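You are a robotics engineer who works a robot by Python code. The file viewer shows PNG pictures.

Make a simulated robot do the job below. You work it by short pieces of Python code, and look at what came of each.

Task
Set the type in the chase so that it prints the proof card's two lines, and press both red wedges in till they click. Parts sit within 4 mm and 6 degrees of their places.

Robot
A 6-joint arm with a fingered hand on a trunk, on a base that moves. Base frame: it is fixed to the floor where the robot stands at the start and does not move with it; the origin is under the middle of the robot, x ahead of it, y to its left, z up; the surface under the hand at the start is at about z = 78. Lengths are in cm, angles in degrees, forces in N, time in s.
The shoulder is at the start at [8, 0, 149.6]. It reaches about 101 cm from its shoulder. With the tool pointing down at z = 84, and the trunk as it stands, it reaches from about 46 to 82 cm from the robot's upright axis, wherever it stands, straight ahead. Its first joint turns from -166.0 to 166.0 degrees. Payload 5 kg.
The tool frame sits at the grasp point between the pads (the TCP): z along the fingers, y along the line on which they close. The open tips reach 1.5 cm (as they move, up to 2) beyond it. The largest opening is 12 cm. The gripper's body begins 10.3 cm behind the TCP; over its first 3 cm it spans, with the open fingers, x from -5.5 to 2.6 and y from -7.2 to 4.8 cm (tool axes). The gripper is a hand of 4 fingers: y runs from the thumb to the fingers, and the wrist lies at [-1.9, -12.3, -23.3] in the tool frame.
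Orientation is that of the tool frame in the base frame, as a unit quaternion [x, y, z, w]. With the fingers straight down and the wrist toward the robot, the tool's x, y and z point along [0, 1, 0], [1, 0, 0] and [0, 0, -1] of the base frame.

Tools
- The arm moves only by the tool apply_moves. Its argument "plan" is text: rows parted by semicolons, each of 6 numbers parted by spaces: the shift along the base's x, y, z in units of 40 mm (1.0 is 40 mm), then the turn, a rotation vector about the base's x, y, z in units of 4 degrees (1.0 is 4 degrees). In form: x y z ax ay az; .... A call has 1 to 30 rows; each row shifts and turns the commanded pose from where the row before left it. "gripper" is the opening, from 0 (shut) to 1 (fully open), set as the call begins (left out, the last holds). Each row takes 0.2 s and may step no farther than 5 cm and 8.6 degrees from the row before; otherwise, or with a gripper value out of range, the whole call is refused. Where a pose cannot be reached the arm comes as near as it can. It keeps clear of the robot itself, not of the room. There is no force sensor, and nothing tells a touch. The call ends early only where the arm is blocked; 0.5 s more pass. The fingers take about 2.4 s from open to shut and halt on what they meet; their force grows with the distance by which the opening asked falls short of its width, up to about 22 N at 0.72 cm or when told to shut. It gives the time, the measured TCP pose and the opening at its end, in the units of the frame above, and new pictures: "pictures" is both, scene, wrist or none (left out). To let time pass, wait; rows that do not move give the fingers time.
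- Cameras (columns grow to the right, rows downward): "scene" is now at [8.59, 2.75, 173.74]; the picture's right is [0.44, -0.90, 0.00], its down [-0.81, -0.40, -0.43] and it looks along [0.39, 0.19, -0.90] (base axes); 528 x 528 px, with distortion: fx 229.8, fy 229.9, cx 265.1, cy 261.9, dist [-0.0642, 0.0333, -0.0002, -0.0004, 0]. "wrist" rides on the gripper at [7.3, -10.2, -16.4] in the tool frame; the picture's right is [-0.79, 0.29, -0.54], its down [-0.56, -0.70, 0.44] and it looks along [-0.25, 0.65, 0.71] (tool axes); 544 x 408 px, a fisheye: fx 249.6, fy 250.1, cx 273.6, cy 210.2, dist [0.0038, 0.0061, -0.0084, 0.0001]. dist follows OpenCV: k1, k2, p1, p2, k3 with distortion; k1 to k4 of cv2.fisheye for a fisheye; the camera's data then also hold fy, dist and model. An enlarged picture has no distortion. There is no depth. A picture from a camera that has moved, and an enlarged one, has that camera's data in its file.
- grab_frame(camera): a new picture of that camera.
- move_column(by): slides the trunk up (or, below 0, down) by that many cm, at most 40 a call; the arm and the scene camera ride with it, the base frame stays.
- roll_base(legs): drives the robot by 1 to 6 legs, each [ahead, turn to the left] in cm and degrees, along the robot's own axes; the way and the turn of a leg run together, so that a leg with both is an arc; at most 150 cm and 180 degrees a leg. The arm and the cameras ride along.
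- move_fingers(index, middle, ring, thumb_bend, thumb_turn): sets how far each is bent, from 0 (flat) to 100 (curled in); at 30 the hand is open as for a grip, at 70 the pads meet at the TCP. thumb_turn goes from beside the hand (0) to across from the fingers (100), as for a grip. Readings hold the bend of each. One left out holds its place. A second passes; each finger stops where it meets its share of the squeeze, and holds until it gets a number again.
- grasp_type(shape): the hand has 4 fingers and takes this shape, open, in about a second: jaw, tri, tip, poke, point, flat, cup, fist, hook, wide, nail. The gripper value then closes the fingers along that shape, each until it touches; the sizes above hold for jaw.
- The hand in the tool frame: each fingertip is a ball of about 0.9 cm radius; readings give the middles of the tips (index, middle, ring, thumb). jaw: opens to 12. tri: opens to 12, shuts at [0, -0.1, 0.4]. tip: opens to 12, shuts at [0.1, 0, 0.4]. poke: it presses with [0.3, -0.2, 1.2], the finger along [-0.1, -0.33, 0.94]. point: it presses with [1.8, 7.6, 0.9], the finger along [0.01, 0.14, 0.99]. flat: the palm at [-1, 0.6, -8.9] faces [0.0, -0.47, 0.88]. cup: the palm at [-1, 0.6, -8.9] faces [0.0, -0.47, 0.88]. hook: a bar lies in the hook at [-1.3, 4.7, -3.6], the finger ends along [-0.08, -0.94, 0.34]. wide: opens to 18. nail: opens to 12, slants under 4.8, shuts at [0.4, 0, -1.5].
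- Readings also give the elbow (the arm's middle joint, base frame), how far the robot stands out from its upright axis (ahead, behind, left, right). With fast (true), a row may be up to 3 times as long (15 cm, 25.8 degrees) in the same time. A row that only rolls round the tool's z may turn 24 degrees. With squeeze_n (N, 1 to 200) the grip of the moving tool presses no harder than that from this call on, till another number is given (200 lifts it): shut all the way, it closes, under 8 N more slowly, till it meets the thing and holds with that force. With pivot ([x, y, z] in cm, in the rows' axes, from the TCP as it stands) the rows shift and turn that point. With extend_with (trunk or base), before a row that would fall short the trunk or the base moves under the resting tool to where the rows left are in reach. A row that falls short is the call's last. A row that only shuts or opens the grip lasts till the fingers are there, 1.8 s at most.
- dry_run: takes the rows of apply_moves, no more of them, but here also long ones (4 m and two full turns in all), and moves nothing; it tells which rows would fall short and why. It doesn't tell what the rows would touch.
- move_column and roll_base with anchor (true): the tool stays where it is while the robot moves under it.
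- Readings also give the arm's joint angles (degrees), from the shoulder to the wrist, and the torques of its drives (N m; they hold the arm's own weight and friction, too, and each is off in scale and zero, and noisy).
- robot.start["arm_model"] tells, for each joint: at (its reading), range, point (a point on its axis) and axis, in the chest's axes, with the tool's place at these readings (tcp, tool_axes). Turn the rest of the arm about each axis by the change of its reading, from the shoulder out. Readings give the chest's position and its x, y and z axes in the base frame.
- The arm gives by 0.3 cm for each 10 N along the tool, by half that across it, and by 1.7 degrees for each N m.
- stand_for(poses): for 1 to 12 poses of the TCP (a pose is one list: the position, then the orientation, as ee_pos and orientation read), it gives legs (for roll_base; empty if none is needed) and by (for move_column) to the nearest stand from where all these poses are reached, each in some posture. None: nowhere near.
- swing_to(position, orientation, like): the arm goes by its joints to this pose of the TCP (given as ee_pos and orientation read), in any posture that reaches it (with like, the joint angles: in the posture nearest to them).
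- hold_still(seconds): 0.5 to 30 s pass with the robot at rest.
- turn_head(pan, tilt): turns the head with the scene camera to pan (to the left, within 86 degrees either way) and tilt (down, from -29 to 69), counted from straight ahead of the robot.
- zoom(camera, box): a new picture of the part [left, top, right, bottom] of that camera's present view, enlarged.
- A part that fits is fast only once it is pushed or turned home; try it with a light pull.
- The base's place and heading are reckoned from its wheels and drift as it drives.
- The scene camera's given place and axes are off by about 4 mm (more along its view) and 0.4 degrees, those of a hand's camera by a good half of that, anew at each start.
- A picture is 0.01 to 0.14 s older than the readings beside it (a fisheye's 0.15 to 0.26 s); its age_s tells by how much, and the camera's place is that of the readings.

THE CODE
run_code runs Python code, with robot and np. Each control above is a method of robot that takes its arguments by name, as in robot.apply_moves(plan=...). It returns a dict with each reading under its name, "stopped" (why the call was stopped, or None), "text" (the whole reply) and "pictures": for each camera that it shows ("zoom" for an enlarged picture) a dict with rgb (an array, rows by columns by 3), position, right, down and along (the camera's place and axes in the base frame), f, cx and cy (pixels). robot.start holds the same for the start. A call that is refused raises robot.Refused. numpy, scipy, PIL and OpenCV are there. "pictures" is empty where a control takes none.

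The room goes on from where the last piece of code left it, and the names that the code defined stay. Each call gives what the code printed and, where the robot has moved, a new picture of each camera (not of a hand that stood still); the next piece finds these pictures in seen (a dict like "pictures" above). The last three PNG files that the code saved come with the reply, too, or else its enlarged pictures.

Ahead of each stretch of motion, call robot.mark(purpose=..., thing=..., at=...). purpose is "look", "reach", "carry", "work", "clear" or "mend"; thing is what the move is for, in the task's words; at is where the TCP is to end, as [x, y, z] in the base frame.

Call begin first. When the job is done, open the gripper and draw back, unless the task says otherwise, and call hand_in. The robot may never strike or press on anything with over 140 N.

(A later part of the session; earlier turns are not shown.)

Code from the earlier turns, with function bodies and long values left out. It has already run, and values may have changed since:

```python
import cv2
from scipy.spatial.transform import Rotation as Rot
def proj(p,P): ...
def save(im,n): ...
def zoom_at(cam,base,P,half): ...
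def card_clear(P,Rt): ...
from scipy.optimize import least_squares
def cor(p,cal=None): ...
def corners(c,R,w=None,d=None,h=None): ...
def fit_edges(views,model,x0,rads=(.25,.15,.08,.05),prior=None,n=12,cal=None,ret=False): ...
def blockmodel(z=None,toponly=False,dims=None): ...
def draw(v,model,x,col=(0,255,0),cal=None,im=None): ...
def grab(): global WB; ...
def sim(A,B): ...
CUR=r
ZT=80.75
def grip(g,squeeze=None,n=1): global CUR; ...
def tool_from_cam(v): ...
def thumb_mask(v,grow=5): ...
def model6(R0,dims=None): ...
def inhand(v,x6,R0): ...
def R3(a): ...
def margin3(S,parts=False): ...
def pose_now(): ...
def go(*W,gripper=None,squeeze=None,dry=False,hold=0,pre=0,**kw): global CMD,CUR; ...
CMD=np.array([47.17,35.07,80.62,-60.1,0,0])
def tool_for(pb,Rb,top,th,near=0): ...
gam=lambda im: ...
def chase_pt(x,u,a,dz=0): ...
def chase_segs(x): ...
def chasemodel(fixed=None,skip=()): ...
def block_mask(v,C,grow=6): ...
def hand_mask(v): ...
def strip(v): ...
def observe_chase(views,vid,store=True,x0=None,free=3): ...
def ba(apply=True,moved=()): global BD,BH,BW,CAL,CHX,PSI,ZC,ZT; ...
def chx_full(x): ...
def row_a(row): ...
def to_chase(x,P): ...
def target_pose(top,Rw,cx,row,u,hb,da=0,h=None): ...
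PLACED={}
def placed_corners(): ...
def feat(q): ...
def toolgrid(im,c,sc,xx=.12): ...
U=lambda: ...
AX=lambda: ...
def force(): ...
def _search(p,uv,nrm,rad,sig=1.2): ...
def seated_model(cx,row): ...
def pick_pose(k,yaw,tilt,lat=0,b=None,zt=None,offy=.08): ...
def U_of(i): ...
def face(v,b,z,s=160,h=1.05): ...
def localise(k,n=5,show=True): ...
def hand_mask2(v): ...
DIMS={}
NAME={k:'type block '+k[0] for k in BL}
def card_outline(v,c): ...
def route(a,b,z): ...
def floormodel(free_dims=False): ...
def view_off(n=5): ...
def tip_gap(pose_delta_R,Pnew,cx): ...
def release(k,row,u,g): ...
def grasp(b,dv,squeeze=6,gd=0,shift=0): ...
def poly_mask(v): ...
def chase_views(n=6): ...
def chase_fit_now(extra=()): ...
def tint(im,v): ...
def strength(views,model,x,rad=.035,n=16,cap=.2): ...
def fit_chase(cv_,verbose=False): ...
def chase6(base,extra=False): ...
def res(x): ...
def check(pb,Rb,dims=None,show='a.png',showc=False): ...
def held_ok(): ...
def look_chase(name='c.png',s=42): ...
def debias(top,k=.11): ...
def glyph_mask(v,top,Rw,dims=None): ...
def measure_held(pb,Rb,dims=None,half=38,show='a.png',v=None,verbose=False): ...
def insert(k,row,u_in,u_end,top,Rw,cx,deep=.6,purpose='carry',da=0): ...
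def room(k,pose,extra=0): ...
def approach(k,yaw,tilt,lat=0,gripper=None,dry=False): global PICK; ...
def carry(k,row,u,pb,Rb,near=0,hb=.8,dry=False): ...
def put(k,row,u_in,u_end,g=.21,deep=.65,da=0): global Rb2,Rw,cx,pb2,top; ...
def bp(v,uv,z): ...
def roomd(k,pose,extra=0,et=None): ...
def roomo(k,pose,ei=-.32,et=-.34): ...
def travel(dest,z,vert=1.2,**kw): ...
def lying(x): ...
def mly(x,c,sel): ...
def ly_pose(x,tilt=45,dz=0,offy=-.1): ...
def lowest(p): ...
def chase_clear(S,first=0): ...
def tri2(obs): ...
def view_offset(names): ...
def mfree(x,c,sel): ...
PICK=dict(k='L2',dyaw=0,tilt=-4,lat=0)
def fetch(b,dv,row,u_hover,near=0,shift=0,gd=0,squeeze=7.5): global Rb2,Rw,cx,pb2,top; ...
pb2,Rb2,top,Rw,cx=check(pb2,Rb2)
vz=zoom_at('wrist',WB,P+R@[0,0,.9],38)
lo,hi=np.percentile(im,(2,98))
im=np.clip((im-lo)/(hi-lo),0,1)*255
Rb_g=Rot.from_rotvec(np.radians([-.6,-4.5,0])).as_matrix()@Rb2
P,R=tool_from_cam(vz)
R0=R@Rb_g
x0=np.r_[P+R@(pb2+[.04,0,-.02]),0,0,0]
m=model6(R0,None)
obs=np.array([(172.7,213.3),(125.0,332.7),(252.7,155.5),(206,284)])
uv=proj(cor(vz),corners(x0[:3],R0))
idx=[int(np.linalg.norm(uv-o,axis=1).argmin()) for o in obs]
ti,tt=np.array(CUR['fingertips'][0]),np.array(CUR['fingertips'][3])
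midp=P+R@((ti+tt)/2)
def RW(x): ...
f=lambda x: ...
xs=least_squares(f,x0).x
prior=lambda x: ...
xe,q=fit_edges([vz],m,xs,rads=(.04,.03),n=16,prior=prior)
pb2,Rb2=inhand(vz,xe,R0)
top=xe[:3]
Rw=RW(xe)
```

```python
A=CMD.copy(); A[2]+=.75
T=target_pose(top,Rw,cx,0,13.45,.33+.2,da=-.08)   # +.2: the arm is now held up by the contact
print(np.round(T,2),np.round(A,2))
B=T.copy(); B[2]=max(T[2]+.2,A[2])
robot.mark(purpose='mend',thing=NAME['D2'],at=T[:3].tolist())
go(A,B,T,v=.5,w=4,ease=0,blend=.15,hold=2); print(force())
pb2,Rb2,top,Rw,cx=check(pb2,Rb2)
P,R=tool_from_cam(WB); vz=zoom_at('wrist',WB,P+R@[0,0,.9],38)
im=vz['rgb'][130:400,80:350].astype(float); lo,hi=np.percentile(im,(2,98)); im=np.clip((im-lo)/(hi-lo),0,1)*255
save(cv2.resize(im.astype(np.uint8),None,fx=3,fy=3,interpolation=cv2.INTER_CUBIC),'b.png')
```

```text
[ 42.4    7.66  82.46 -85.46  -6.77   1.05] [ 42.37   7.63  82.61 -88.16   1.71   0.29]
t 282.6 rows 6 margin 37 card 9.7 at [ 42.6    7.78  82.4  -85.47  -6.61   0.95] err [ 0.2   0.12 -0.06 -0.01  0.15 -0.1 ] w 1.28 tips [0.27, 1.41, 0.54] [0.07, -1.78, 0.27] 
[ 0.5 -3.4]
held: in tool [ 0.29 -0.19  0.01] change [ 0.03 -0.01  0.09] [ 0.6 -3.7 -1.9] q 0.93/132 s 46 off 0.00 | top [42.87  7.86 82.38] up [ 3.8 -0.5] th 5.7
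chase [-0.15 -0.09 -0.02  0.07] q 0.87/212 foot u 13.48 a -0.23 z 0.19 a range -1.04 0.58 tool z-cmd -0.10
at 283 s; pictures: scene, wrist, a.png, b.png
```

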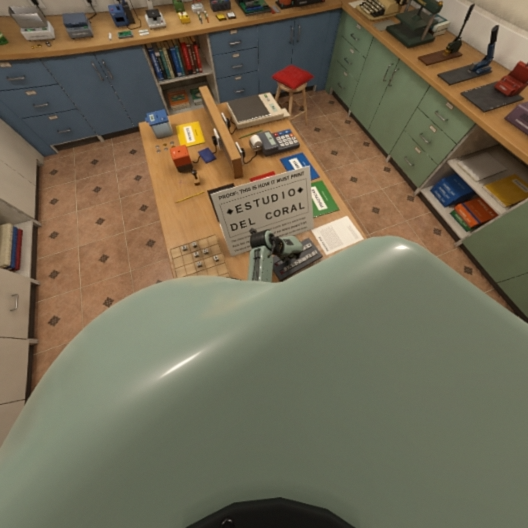

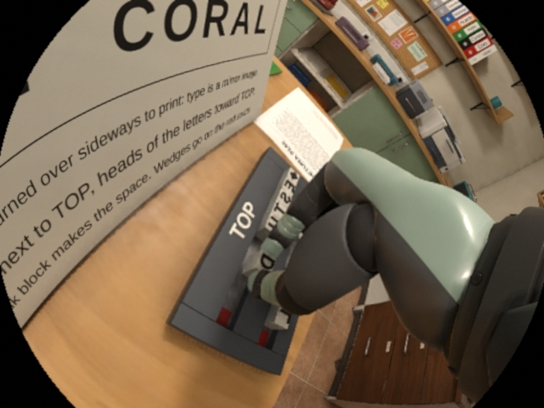

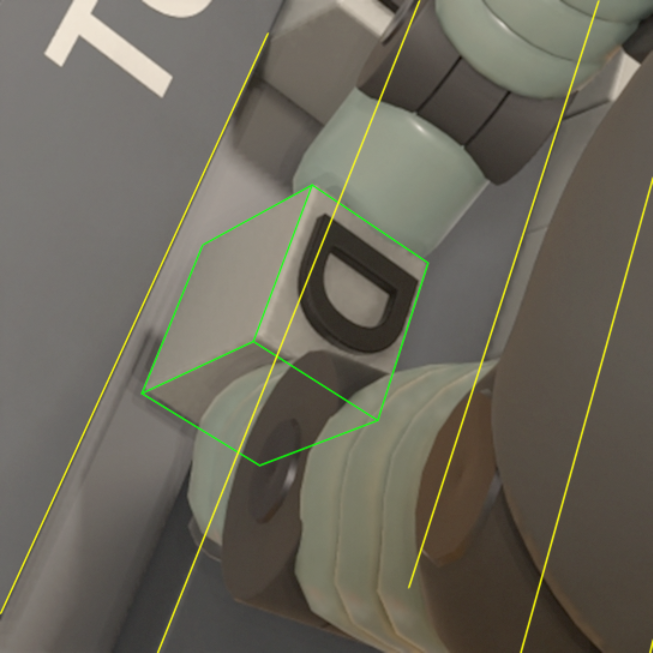

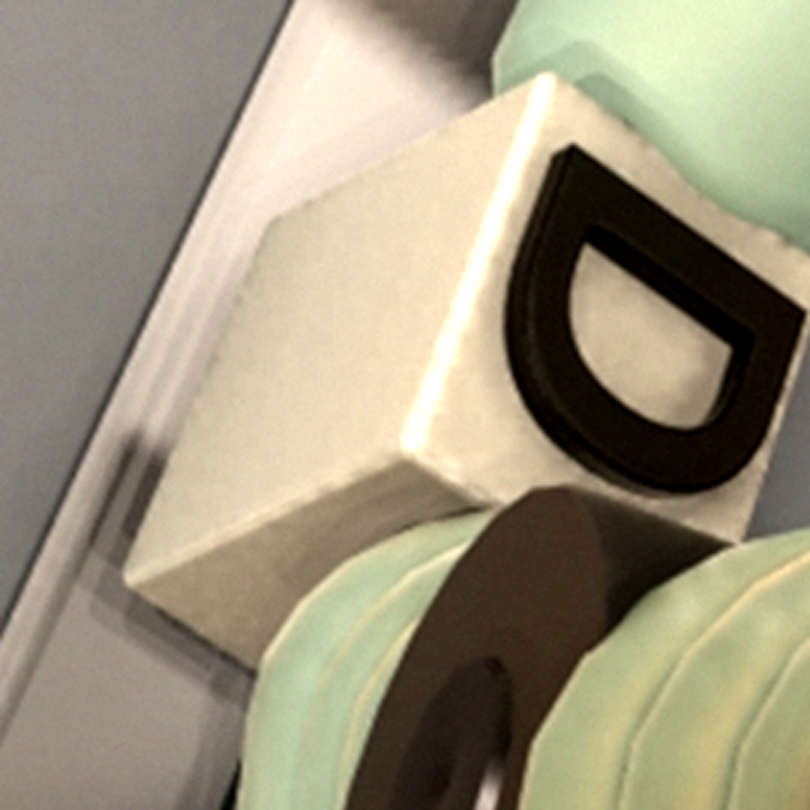

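```python
def manual(obs,pb,Rb,dims=None,v=None):
    v=v or vz; P,R=tool_from_cam(v); R0=R@Rb; x0=np.r_[P+R@pb,0,0,0]; dd=dims or (None,)*3; m=model6(R0,dims); obs=np.array(obs,float)
    uv=proj(cor(v),corners(x0[:3],R0,*dd)); idx=[int(np.linalg.norm(uv-o,axis=1).argmin()) for o in obs]
    ti,tt=np.array(CUR['fingertips'][0]),np.array(CUR['fingertips'][3]); midp=P+R@((ti+tt)/2); k=0 if abs(Rb[1,0])>.7 else 1
    RW=lambda x:Rot.from_rotvec(np.radians(x[3:6])).as_matrix()@R0
    f=lambda x:np.r_[(proj(cor(v),corners(x[:3],RW(x),*dd)[idx])-obs).ravel(),((x[:3]-midp)@RW(x)[:,k])*100,x[3:]*.1]
    xs=least_squares(f,x0).x; print(idx,np.round(f(xs),1))
    v['_mask']=thumb_mask(v)
    if dims is None: v['_mask']=v['_mask']|glyph_mask(v,xs[:3],RW(xs))
    prior=lambda x:np.r_[np.full(40,((x[:3]-midp)@RW(x)[:,k])*.12),(x[3:6]-xs[3:6])*.004]
    xe,q=fit_edges([v],m,xs,rads=(.04,.03),n=16,prior=prior); out=[]
    for x in (xs,xe):
        pb_,Rb_=inhand(v,x,R0); F=to_chase(cx,corners(x[:3],RW(x),*dd)[4:]); print(np.round(pb_,2),'up',np.round(np.degrees(RW(x)[:2,2]),1),'th %.1f'%np.degrees(np.arctan2(RW(x)[1,0],RW(x)[0,0])),np.round(F.mean(0),2),np.round(F[:,1],2)); out.append((pb_,Rb_,x[:3],RW(x)))
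    save(cv2.resize(gam(draw(v,m,xe)),None,fx=1.4,fy=1.4),'a.png'); return out
out=manual([(170,203.3),(120,323.3),(262.7,153.3),(216,280.7)],pb2,Rb2)
```

```text
[5, 4, 1, 0] [ 0.2 -0.7 -0.9  1.9  1.5 -1.3 -0.9  0.4 -0.5  0.1 -0.1 -0.1]
[ 0.27 -0.18 -0.04] up [ 3.1 -1.2] th 5.0 [13.49 -0.21  0.25] [ 0.56  0.58 -0.99 -1.01]
[ 0.25 -0.18 -0.07] up [ 2.  -1.8] th 5.3 [13.52 -0.19  0.27] [ 0.58  0.62 -0.95 -0.99]
at 283 s; pictures: a.png
```

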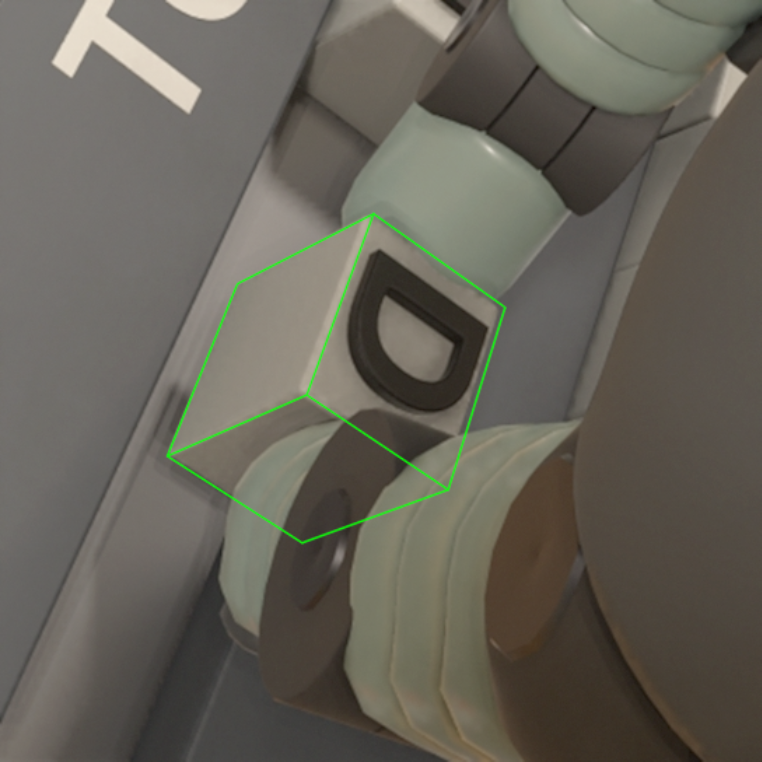

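```python
pb2,Rb2,top,Rw=out[1]
T1=target_pose(top,Rw,cx,0,13.48,.24,da=-.08); T2=target_pose(top,Rw,cx,0,13.48,-.36,da=-.08); print(np.round(T1-CMD,2))
robot.mark(purpose='mend',thing=NAME['D2'],at=T2[:3].tolist())
go(T1,T2,v=.14,w=1.5,ease=0,blend=.03,hold=2); print(force())
pb0,Rb0=pb2,Rb2
pb2,Rb2,top,Rw,cx=check(pb2,Rb2); P,R=tool_from_cam(WB); print(np.round(to_chase(cx,corners(P+R@pb0,R@Rb0)[4:]),2))
```

```text
[ 0.03  0.04 -0.03 -1.29  1.87 -1.93]
t 284.5 rows 9 margin 40 card 9.5 at [ 42.7    7.75  81.91 -86.13  -4.85  -0.75] err [0.28 0.05 0.08 0.62 0.05 0.12] w 1.29 tips [0.27, 1.41, 0.54] [0.01, -1.8, 0.25] 
[ 1.6 -3.9]
held: in tool [ 0.24 -0.18 -0.06] change [-0.01  0.    0.01] [-0.8 -0.5  0.1] q 0.96/138 s 54 off -0.01 | top [43.03  7.99 81.78] up [0.5 0.4] th 4.7
chase [-0.04  0.04 -0.03  0.01] q 0.89/263 foot u 13.43 a -0.06 z -0.36 a range -0.85 0.74 tool z-cmd -0.09
[[14.4   0.75 -0.34]
 [12.53  0.77 -0.36]
 [12.52 -0.81 -0.36]
 [14.39 -0.82 -0.34]]
at 285 s; pictures: scene, wrist, a.png
```

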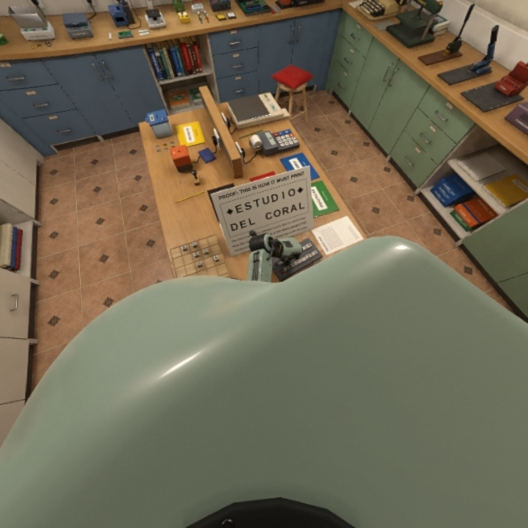

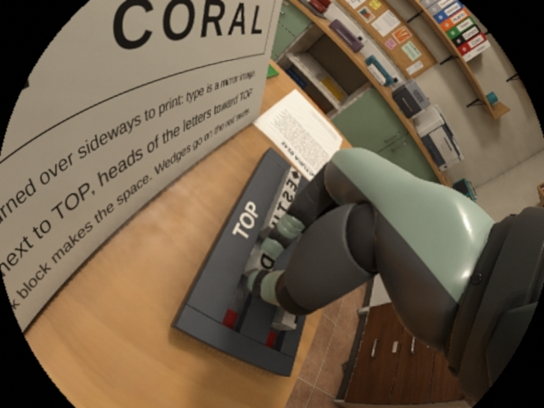

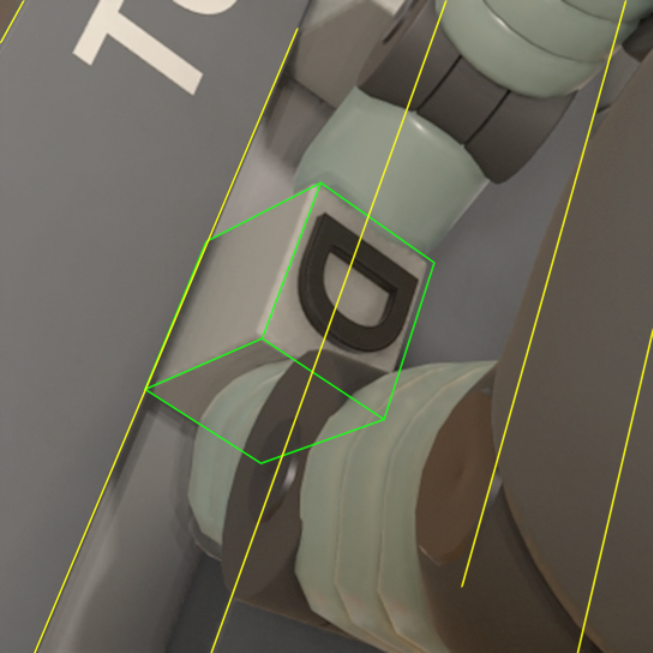

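```python
release('D2',0,13.44,.21)
for t in (10,0,-10): print(t,roomo('I',pick_pose('I',17.4,t),ei=-.1,et=-.1))
S=approach('I',17.4,0,dry=True)
```

```text
t 286.0 at [ 42.69   7.75  81.93 -86.01  -4.84  -0.63] w 2.56 tips [0.1, 2.21, 0.51] [0.04, -2.32, 0.47] 
10 (0.51, 'W1', 9)
0 (0.59, 'W1', 9)
-10 (0.7, 'W1', 9)
rows 18 margin 8 card 7.1 every row is in reach
at 286 s; pictures: scene, wrist
```

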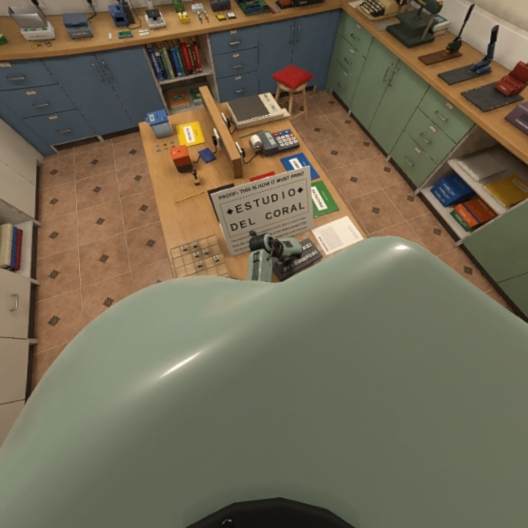

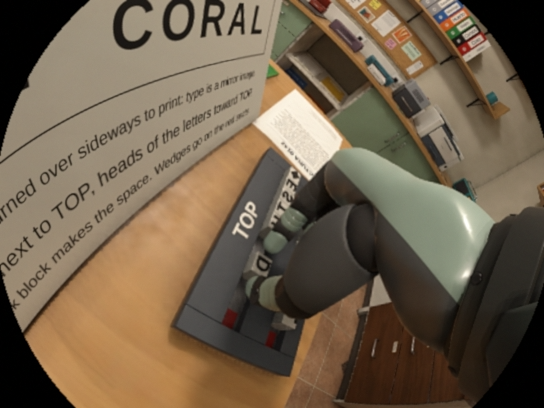

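```python
assert margin3(S).min()>4
approach('I',17.4,0,gripper=.19)
b,dv,q=localise('I'); look_chase()
```

```text
t 289.8 rows 18 margin 8 card 7.1 at [52.43 48.08 83.17 17.98 -0.09 -0.07] err [ 0.27 -0.05 -0.06  0.58 -0.09 -0.07] w 2.36 tips [0.06, 2.04, 0.57] [0.06, -2.23, 0.32] 
view off [ 0.09  0.05  0.04 -0.49] q 0.86/223 ['P', 'I', 'F', 'O1'] | I [52.11 48.27 16.25] moved [-0.    0.01 -1.11] q 0.94/81 | tool-cmd [ 0.23 -0.06 -0.01] 0.9
at 290 s; pictures: scene, wrist, p.png, c.png
```

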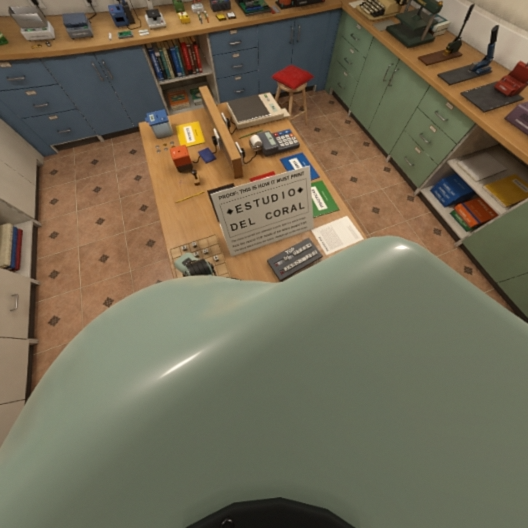

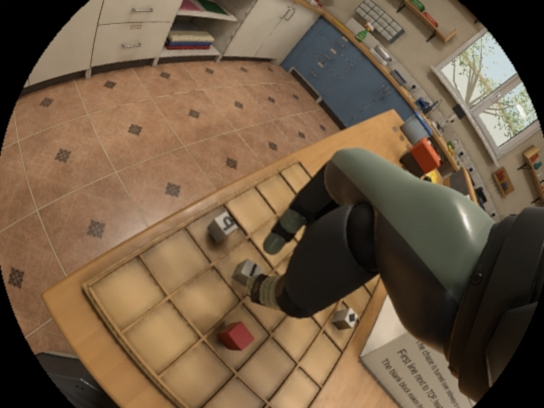

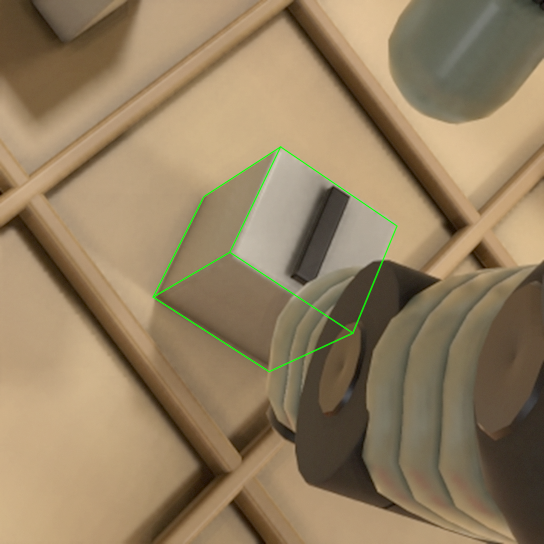

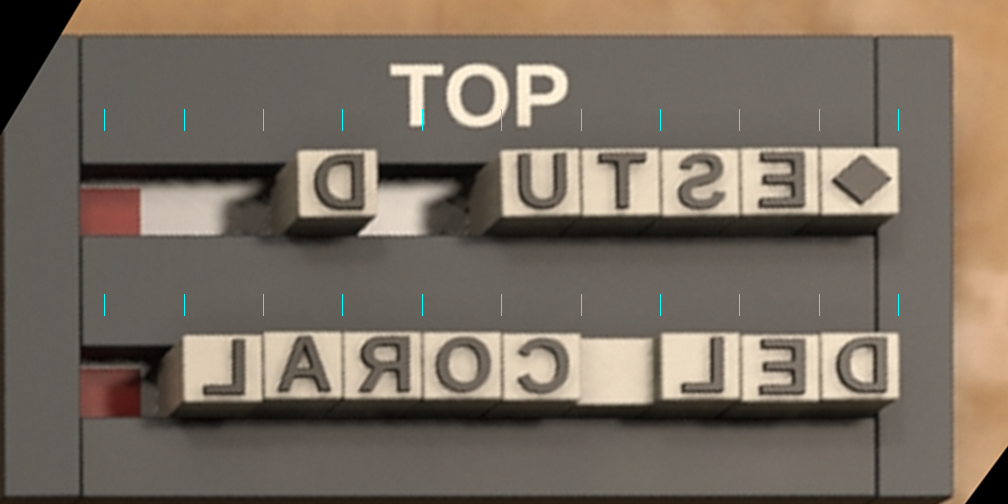

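```python
PLACED['D2']=(0,13.45)
fetch(b,dv,0,13.45+1.87+.55)
```

```text
t 290.8 rows 3 margin 24 card 15.6 at [52.26 48.22 80.99 16.51  0.    0.  ] err [ 0.25 -0.01 -0.05  0.23  0.    0.  ] w 2.36 tips [0.06, 2.04, 0.57] [0.06, -2.23, 0.32] 
t 291.9 at [52.26 48.21 81.   16.51  0.07 -0.09] w 1.39 tips [0.15, 1.51, 0.53] [0.0, -1.58, 0.3] 
held: in tool [ 0.07 -0.03  0.18] change [-0.13  0.01  0.13] [ 1.2 -0.5 -1.2] q 0.98/125 s 46 off 0.00 | top [52.29 48.26 80.79] up [0.7 0.8] th 17.7
Traceback (most recent call last):
  File "code167", line 2, in <module>
    fetch(b,dv,0,13.45+1.87+.55)
    ~~~~~^^^^^^^^^^^^^^^^^^^^^^^
  File "code152", line 6, in fetch
    assert pb2[2]<.14,'shallow pinch'
           ^^^^^^^^^^
AssertionError: shallow pinch
at 292 s; pictures: scene, wrist, p.png
```

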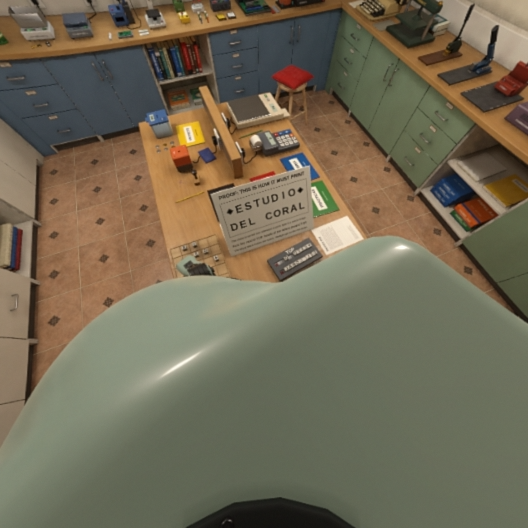

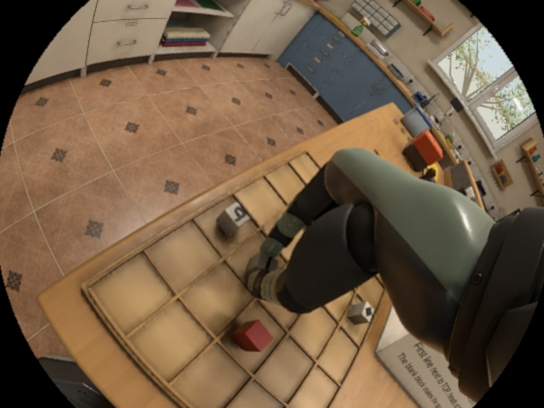

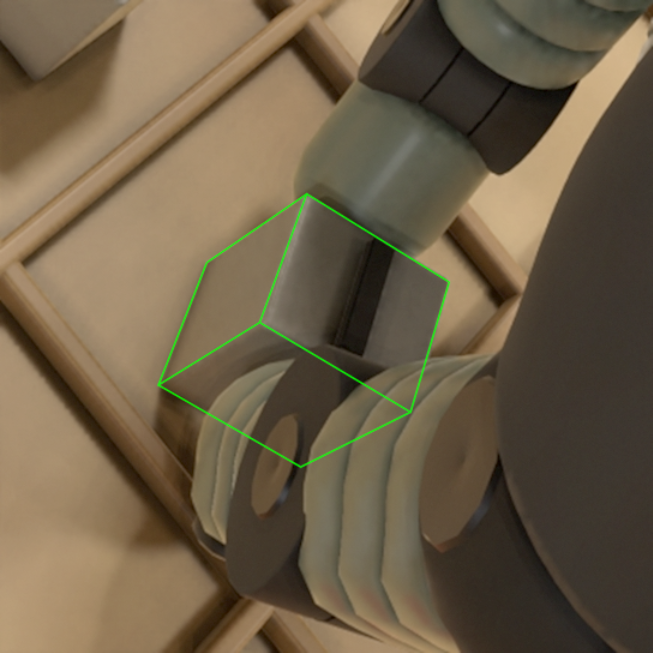

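```python
grab(); P,R=tool_from_cam(WB); off,q=view_offset(['P','F','O1','M'] if False else ['P','d1']); print(np.round(off,2),q,'tool z true',P[2]-off[2],'reading',CUR['ee_pos'])
v=zoom_at('wrist',WB,P+R@[0,0,.9],38); v['_mask']=thumb_mask(v)
mm=blockmodel(ZT+off[2],False,None); x,q=fit_edges([v],mm,np.array([52.2,48.25,17.5]),rads=(.14,.08,.05)); print(x,q,'top in tool',np.round(R.T@(np.r_[x[:2],ZT+off[2]]-P),2))
save(cv2.resize(gam(v['rgb']),None,fx=1.2,fy=1.2),'a.png')
```

```text
[ 0.06 -0.03 -0.04 -0.01] (np.float64(0.8680555555555556), 144) tool z true 80.99767556076833 reading [52.26, 48.21, 81.0]
[52.24205183 48.25410994 18.64953122] (np.float64(0.8732394366197183), 71) top in tool [ 0.08 -0.08  0.11]
at 292 s; pictures: b.png, a.png
```

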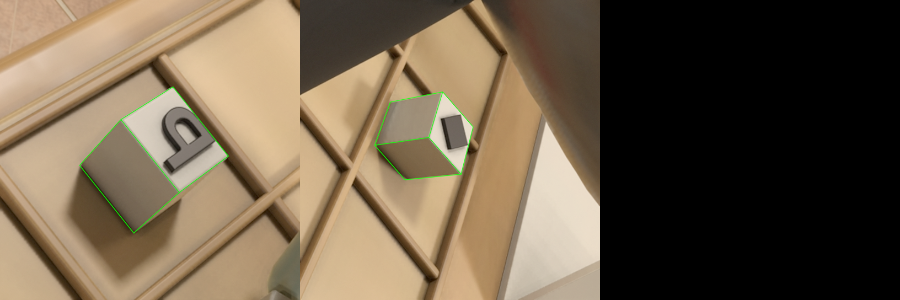

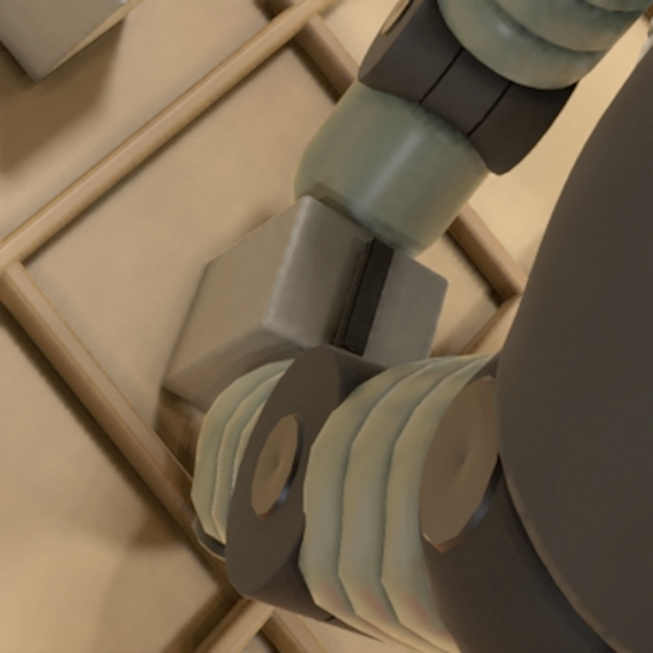

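```python
robot.mark(purpose='reach',thing=NAME['I'],at=CMD[:3].tolist())
grip(0,9); grab(); ti,tt=CUR['fingertips'][0],CUR['fingertips'][3]
pb=np.array([.1,(ti[1]+tt[1])/2,.08]); pb2,Rb2,top,Rw,hv=measure_held(pb,Rb2,None,show='p.png')
```

```text
t 292.6 at [52.26 48.21 81.01 16.51  0.07 -0.09] w 1.27 tips [0.15, 1.51, 0.53] [0.04, -1.53, 0.3] 
held: in tool [ 0.08 -0.01  0.06] change [-0.02  0.   -0.02] [ 1.4  0.  -1.8] q 0.98/119 s 40 off -0.01 | top [52.31 48.27 80.91] up [2.1 1.3] th 19.5
at 293 s; pictures: scene, wrist, p.png
```

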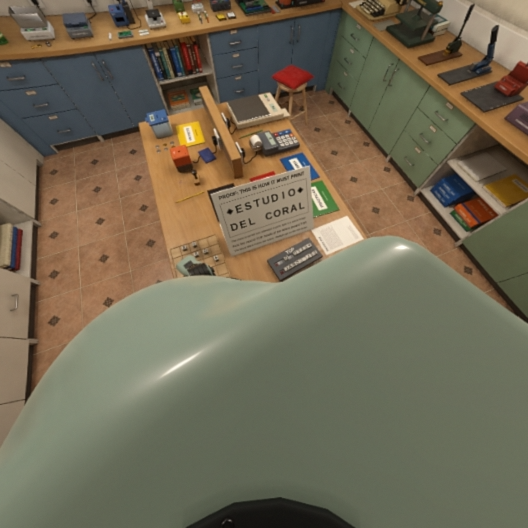

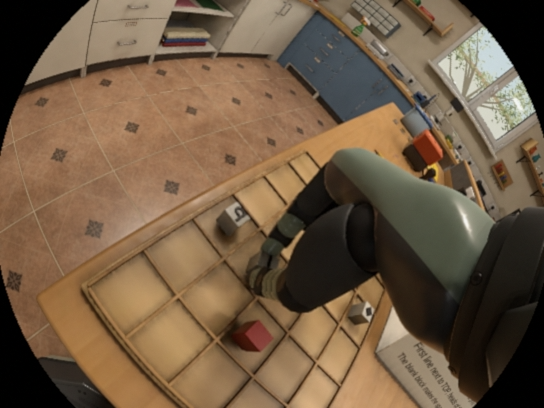

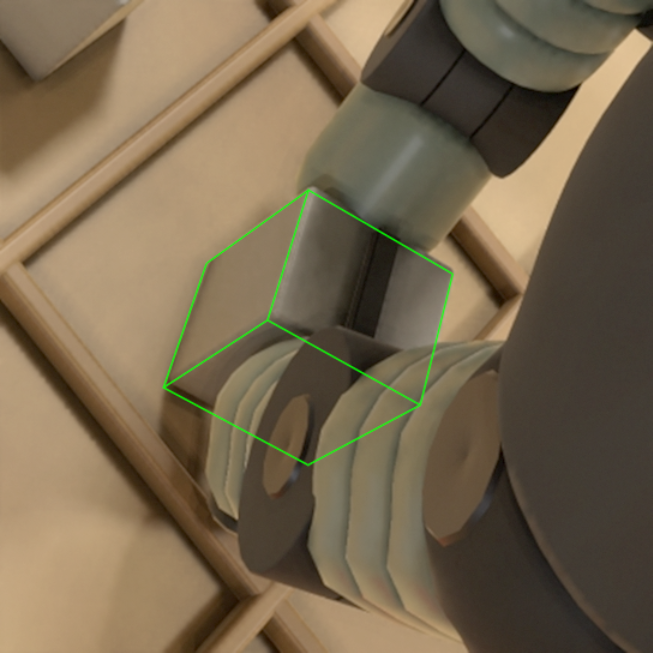

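```python
carry('I',0,13.45+1.87+.55,pb2,Rb2,0,hb=.9); held_ok()
pb2,Rb2,top,Rw,cx=check(pb2,Rb2)
```

```text
t 295.8 rows 15 margin 15 card 7.7 at [43.06 10.35 83.09  1.48  0.86 -2.52] err [ 0.28  0.06 -0.    0.29  0.27  0.02] w 1.27 tips [0.15, 1.51, 0.53] [0.04, -1.53, 0.3] 
held: in tool [0.16 0.01 0.23] change [0.08 0.01 0.17] [-0.4  0.1  0. ] q 0.99/114 s 57 off 0.01 | top [43.02 10.51 82.89] up [-0.4 -0.3] th 4.5
chase [-0.17  0.02  0.09  0.07] q 1.00/202 foot u 15.98 a 0.31 z 0.69 a range -0.48 1.10 tool z-cmd -0.04
at 296 s; pictures: scene, wrist, a.png
```

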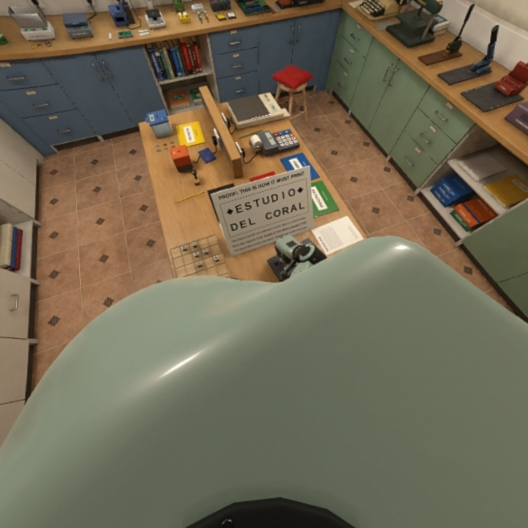

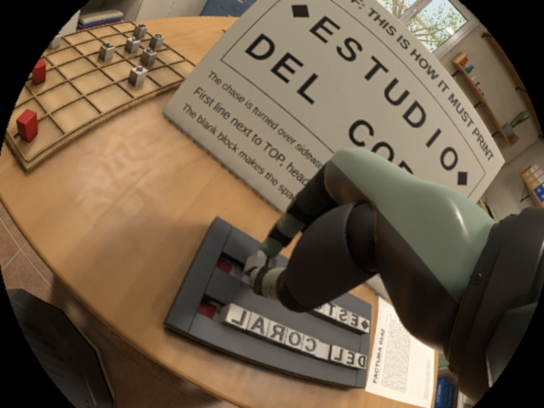

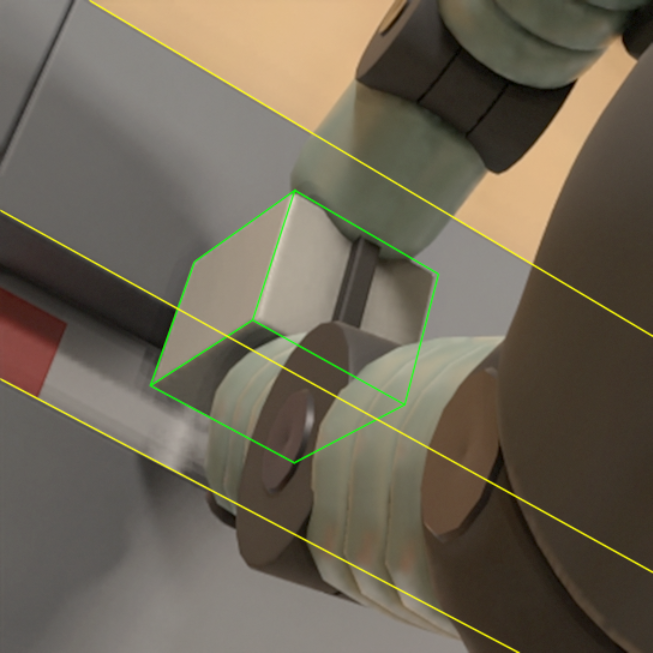

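```python
put('I',0,13.45+1.87+.35,U_of(6),g=.19,da=-.04,deep=.75)
PLACED['D2']=(0,10.5)
for t in (20,15,10): print(t,roomo('O1',pick_pose('O1',-90.1,t,offy=-.06))); approach('O1',-90.1,t,dry=True)
```

```text
depth 0.69 tip gap 0.14
t 298.4 rows 12 margin 34 card 7.4 at [43.18  6.64 81.63  1.14  0.38 -2.35] err [ 0.42 -0.03 -0.08  0.26  0.07 -0.26] w 1.3 tips [0.22, 1.59, 0.55] [0.16, -1.52, 0.34] 
force [-0.1 -3.8]
held: in tool [0.19 0.05 0.35] change [0.03 0.04 0.12] [1.3 0.1 1.8] q 0.97/105 s 46 off 0.01 | top [43.15  6.92 81.39] up [ 1.1 -0. ] th 2.2
chase [-0.1  -0.03 -0.04  0.08] q 0.91/248 foot u 12.43 a 0.03 z -0.82 a range -0.79 0.84 tool z-cmd -0.05
foot if unmoved [12.39  0.03 -0.71] turn 2.3
t 299.9 at [43.2   6.64 81.64  0.98  0.39 -2.35] w 2.29 tips [0.11, 1.96, 0.46] [0.11, -2.06, 0.38] 
20 (0.31, 'B', 8)
rows 16 margin 6 card 3.9 every row is in reach
15 (0.31, 'B', 8)
rows 16 margin 7 card 3.9 every row is in reach
10 (0.31, 'B', 8)
rows 16 margin 9 card 3.8 every row is in reach
at 300 s; pictures: scene, wrist, a.png
```

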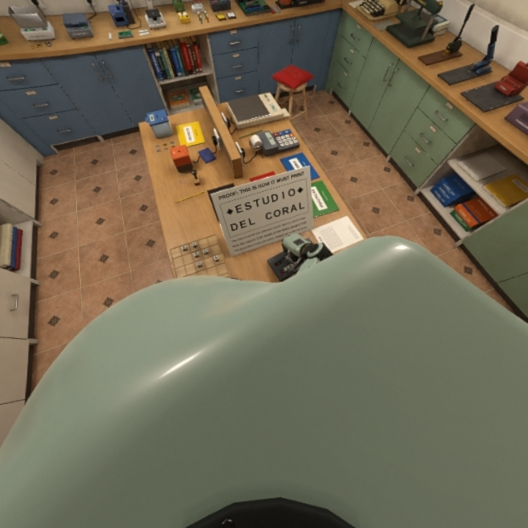

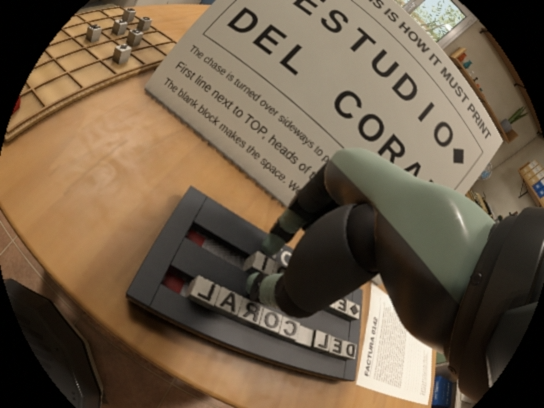

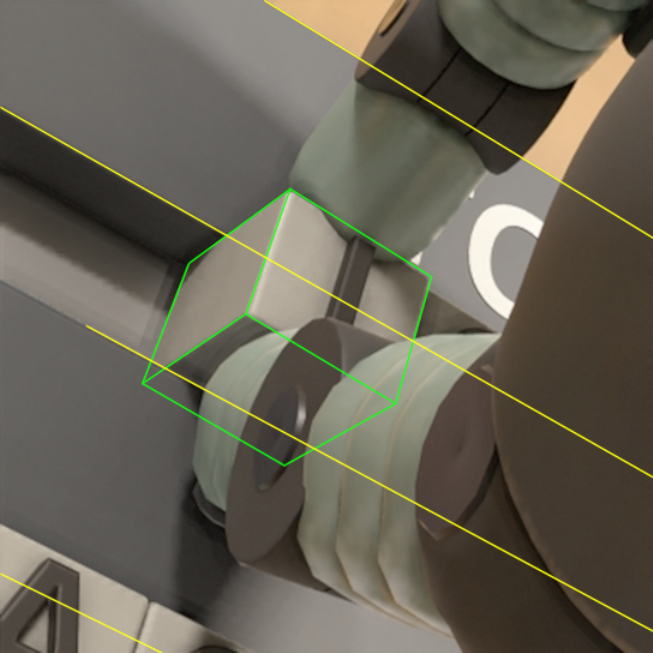

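```python
approach('O1',-90.1,12,gripper=.18)
b,dv,q=localise('O1'); look_chase()
```

```text
t 303.8 rows 16 margin 8 card 3.8 at [ 68.35  42.68  82.94 -90.12  12.05   0.01] err [ 0.32  0.18 -0.25 -0.02  0.05  0.01] w 2.31 tips [0.14, 2.05, 0.47] [0.0, -2.11, 0.27] 
view off [-0.02 -0.12 -0.36 -0.52] q 0.71/188 ['O1', 'B', 'd1'] | O1 [ 68.27  42.45 -89.13] moved [-0.01 -0.05  1.01] q 0.81/68 | tool-cmd [0.31 0.17 0.17] 0.6
at 304 s; pictures: scene, wrist, p.png, c.png
```

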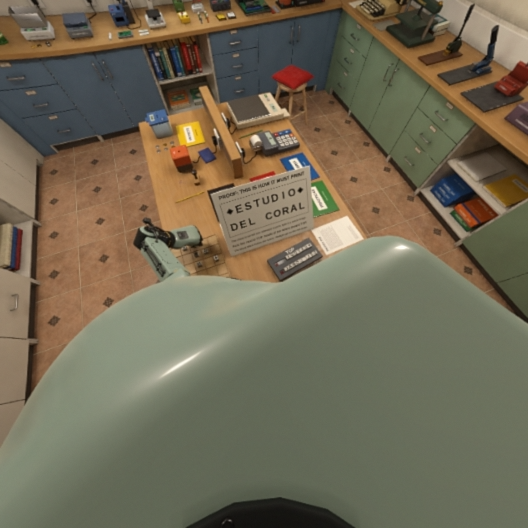

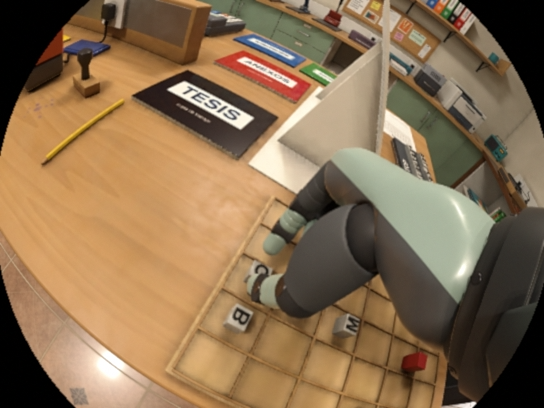

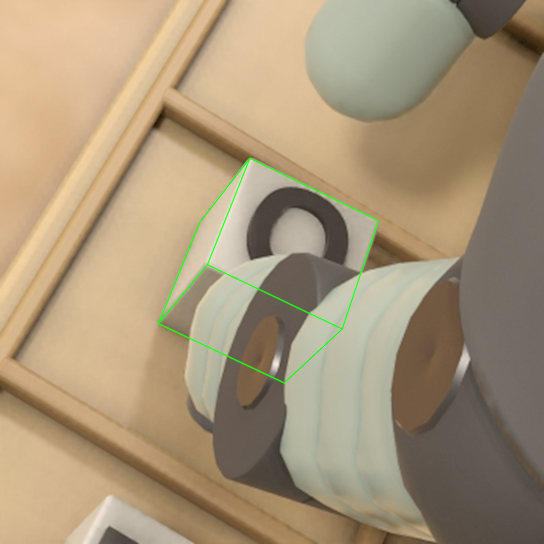

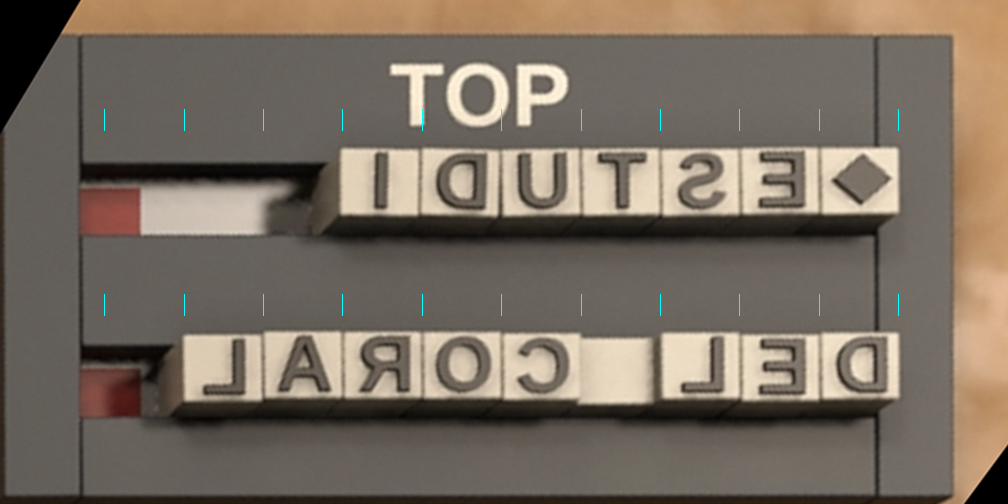

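```python
print(view_offset(['O1','B','M']))
def fetch(b,dv,row,u_hover,near=0,shift=0,gd=0,squeeze=7.5,hb=.9):
    global pb2,Rb2,top,Rw,cx
    k=PICK['k']; t0=CUR['time_s']; pb,Rb=grasp(b,dv,squeeze,gd,shift); held_ok()
    grab(); pb2,Rb2,top,Rw,hv=measure_held(pb+[.06,0,-.1],Rb,DIMS.get(k),show='p.png')
    assert np.degrees(Rot.from_matrix(Rb2@Rb.T).magnitude())<14
    assert pb2[2]<.12,'shallow pinch'
    carry(k,row,u_hover,pb2,Rb2,near,hb=hb); held_ok()
    pb2,Rb2,top,Rw,cx=check(pb2,Rb2,DIMS.get(k),showc=abs(near)>45)
fetch(np.array([68.28,42.47,-89.6]),np.array([.3,.14,-.03]),0,12.43+1.87+.55,gd=-.08,shift=-.05)
```

```text
(array([ 0.00680317, -0.06574365, -0.1782814 , -0.67417089]), (np.float64(0.7865168539325843), 178))
t 304.8 rows 3 margin 13 card 8.8 at [ 68.11  42.28  80.85 -89.18  12.06  -0.09] err [ 0.39  0.03 -0.08  0.38  0.06 -0.09] w 2.31 tips [0.14, 2.05, 0.47] [0.0, -2.11, 0.27] 
t 306.1 at [ 68.09  42.28  80.82 -89.18  12.06  -0.09] w 1.26 tips [0.3, 1.43, 0.52] [-0.01, -1.79, 0.29] 
held: in tool [ 0.36 -0.18 -0.12] change [ 0.05  0.   -0.1 ] [ 1.7 -1.1 -2.9] q 0.98/131 s 56 off -0.00 | top [68.38 42.37 81.07] up [ 1.1 -0.9] th -86.1
t 310.1 rows 16 margin 7 card 4.0 at [43.39  9.06 82.69  1.18 13.22 -1.03] err [ 0.35  0.03 -0.14 -0.1   0.12  0.03] w 1.2 tips [0.3, 1.43, 0.52] [-0.01, -1.79, 0.29] 
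held: in tool [ 0.34 -0.16 -0.08] change [-0.02  0.01  0.04] [-0.5  0.4  0.7] q 0.99/120 s 64 off 0.01 | top [43.19  9.41 83.02] up [-0.4 -0.3] th 3.2
chase [-0.06  0.   -0.06  0.14] q 1.00/207 foot u 14.89 a 0.25 z 0.75 a range -0.55 1.05 tool z-cmd -0.10
at 310 s; pictures: scene, wrist, b.png, p.png, a.png
```

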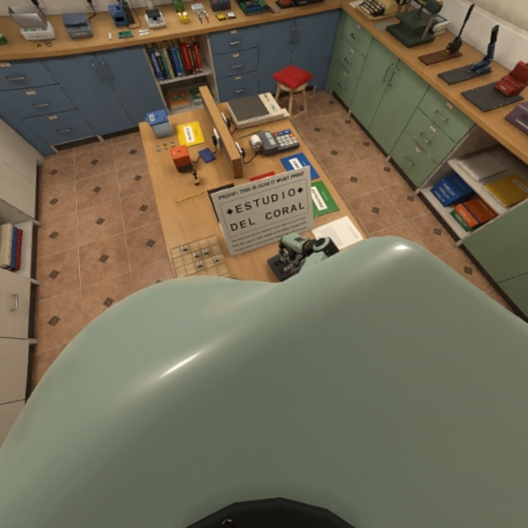

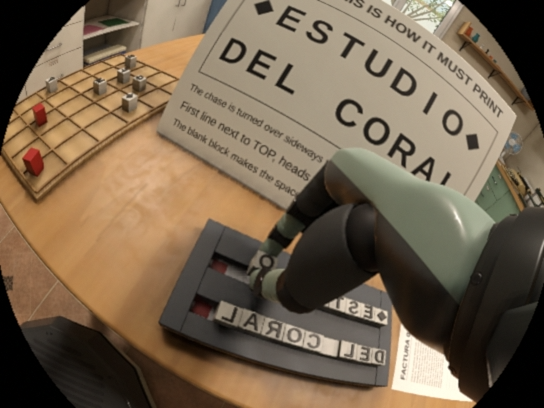

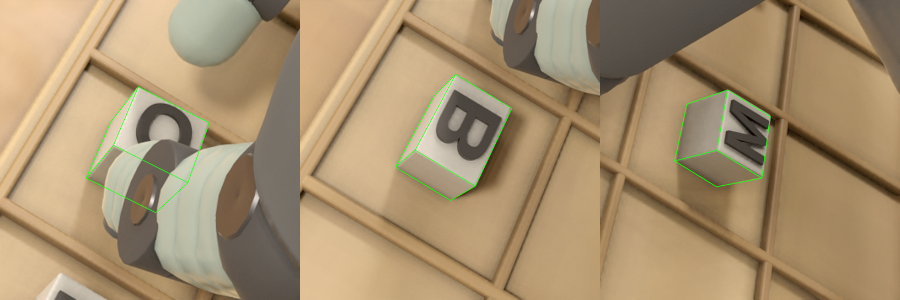

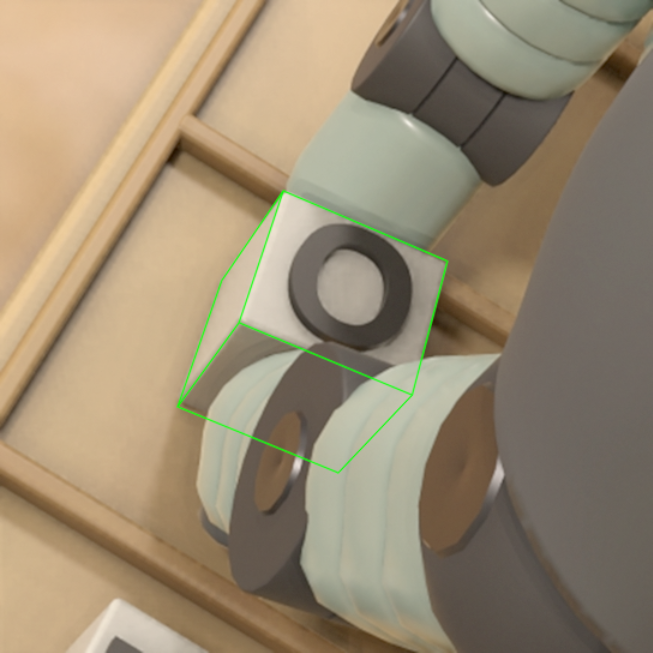

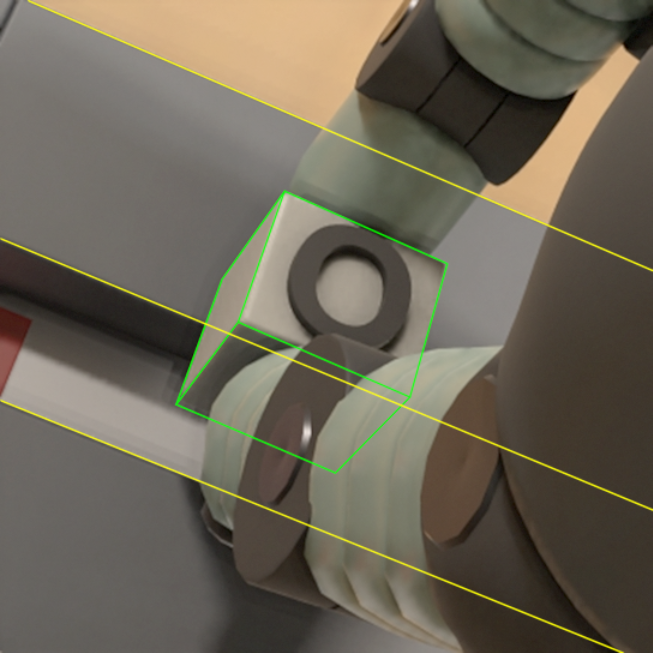

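```python
put('O1',0,12.43+1.87+.3,U_of(7),g=.19,da=-.04)
for y,t in ((-91.7,10),(-91.7,0),(88.3,-10),(88.3,0)):
    p=pick_pose('d1',y,t); print(y,t,roomo('d1',p),np.round(card_clear(p[None,:3],R3(p[None,3:])),1)); approach('d1',y,t,dry=True)
```

```text
depth 0.35 tip gap 0.14
t 311.5 rows 6 margin 35 card 7.4 at [43.18  8.48 81.82  2.48 13.05 -1.02] err [ 0.33  0.08  0.1   0.41  0.25 -0.34] w 1.21 tips [0.24, 1.24, 0.57] [-0.01, -1.79, 0.29] 
force [1.1 0.2]
held: in tool [ 0.47 -0.3  -0.29] change [ 0.14 -0.14 -0.21] [-4.3 -0.3 -1.6] q 0.99/121 s 63 off 0.03 | top [42.85  8.97 82.38] up [-5.  -0.3] th 5.3
chase [-0.07  0.05 -0.03  0.13] q 1.00/243 foot u 14.42 a 0.07 z 0.13 a range -0.73 0.87 tool z-cmd 0.15
foot if unmoved [14.35  0.04 -0.11] turn 4.6
Traceback (most recent call last):
  File "code174", line 1, in <module>
    put('O1',0,12.43+1.87+.3,U_of(7),g=.19,da=-.04)
    ~~~^^^^^^^^^^^^^^^^^^^^^^^^^^^^^^^^^^^^^^^^^^^^
  File "code101", line 6, in put
    assert F[:,2].max()<-.2 and force()[0]<3 and ch<4.5 and pb2[2]-pb0[2]>-.16,'not in'
           ^^^^^^^^^^^^^^^^^^^^^^^^^^^^^^^^^^^^^^^^^^^^^^^^^^^^^^^^^^^^^^^^^^^
AssertionError: not in
at 312 s; pictures: scene, wrist, a.png
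```

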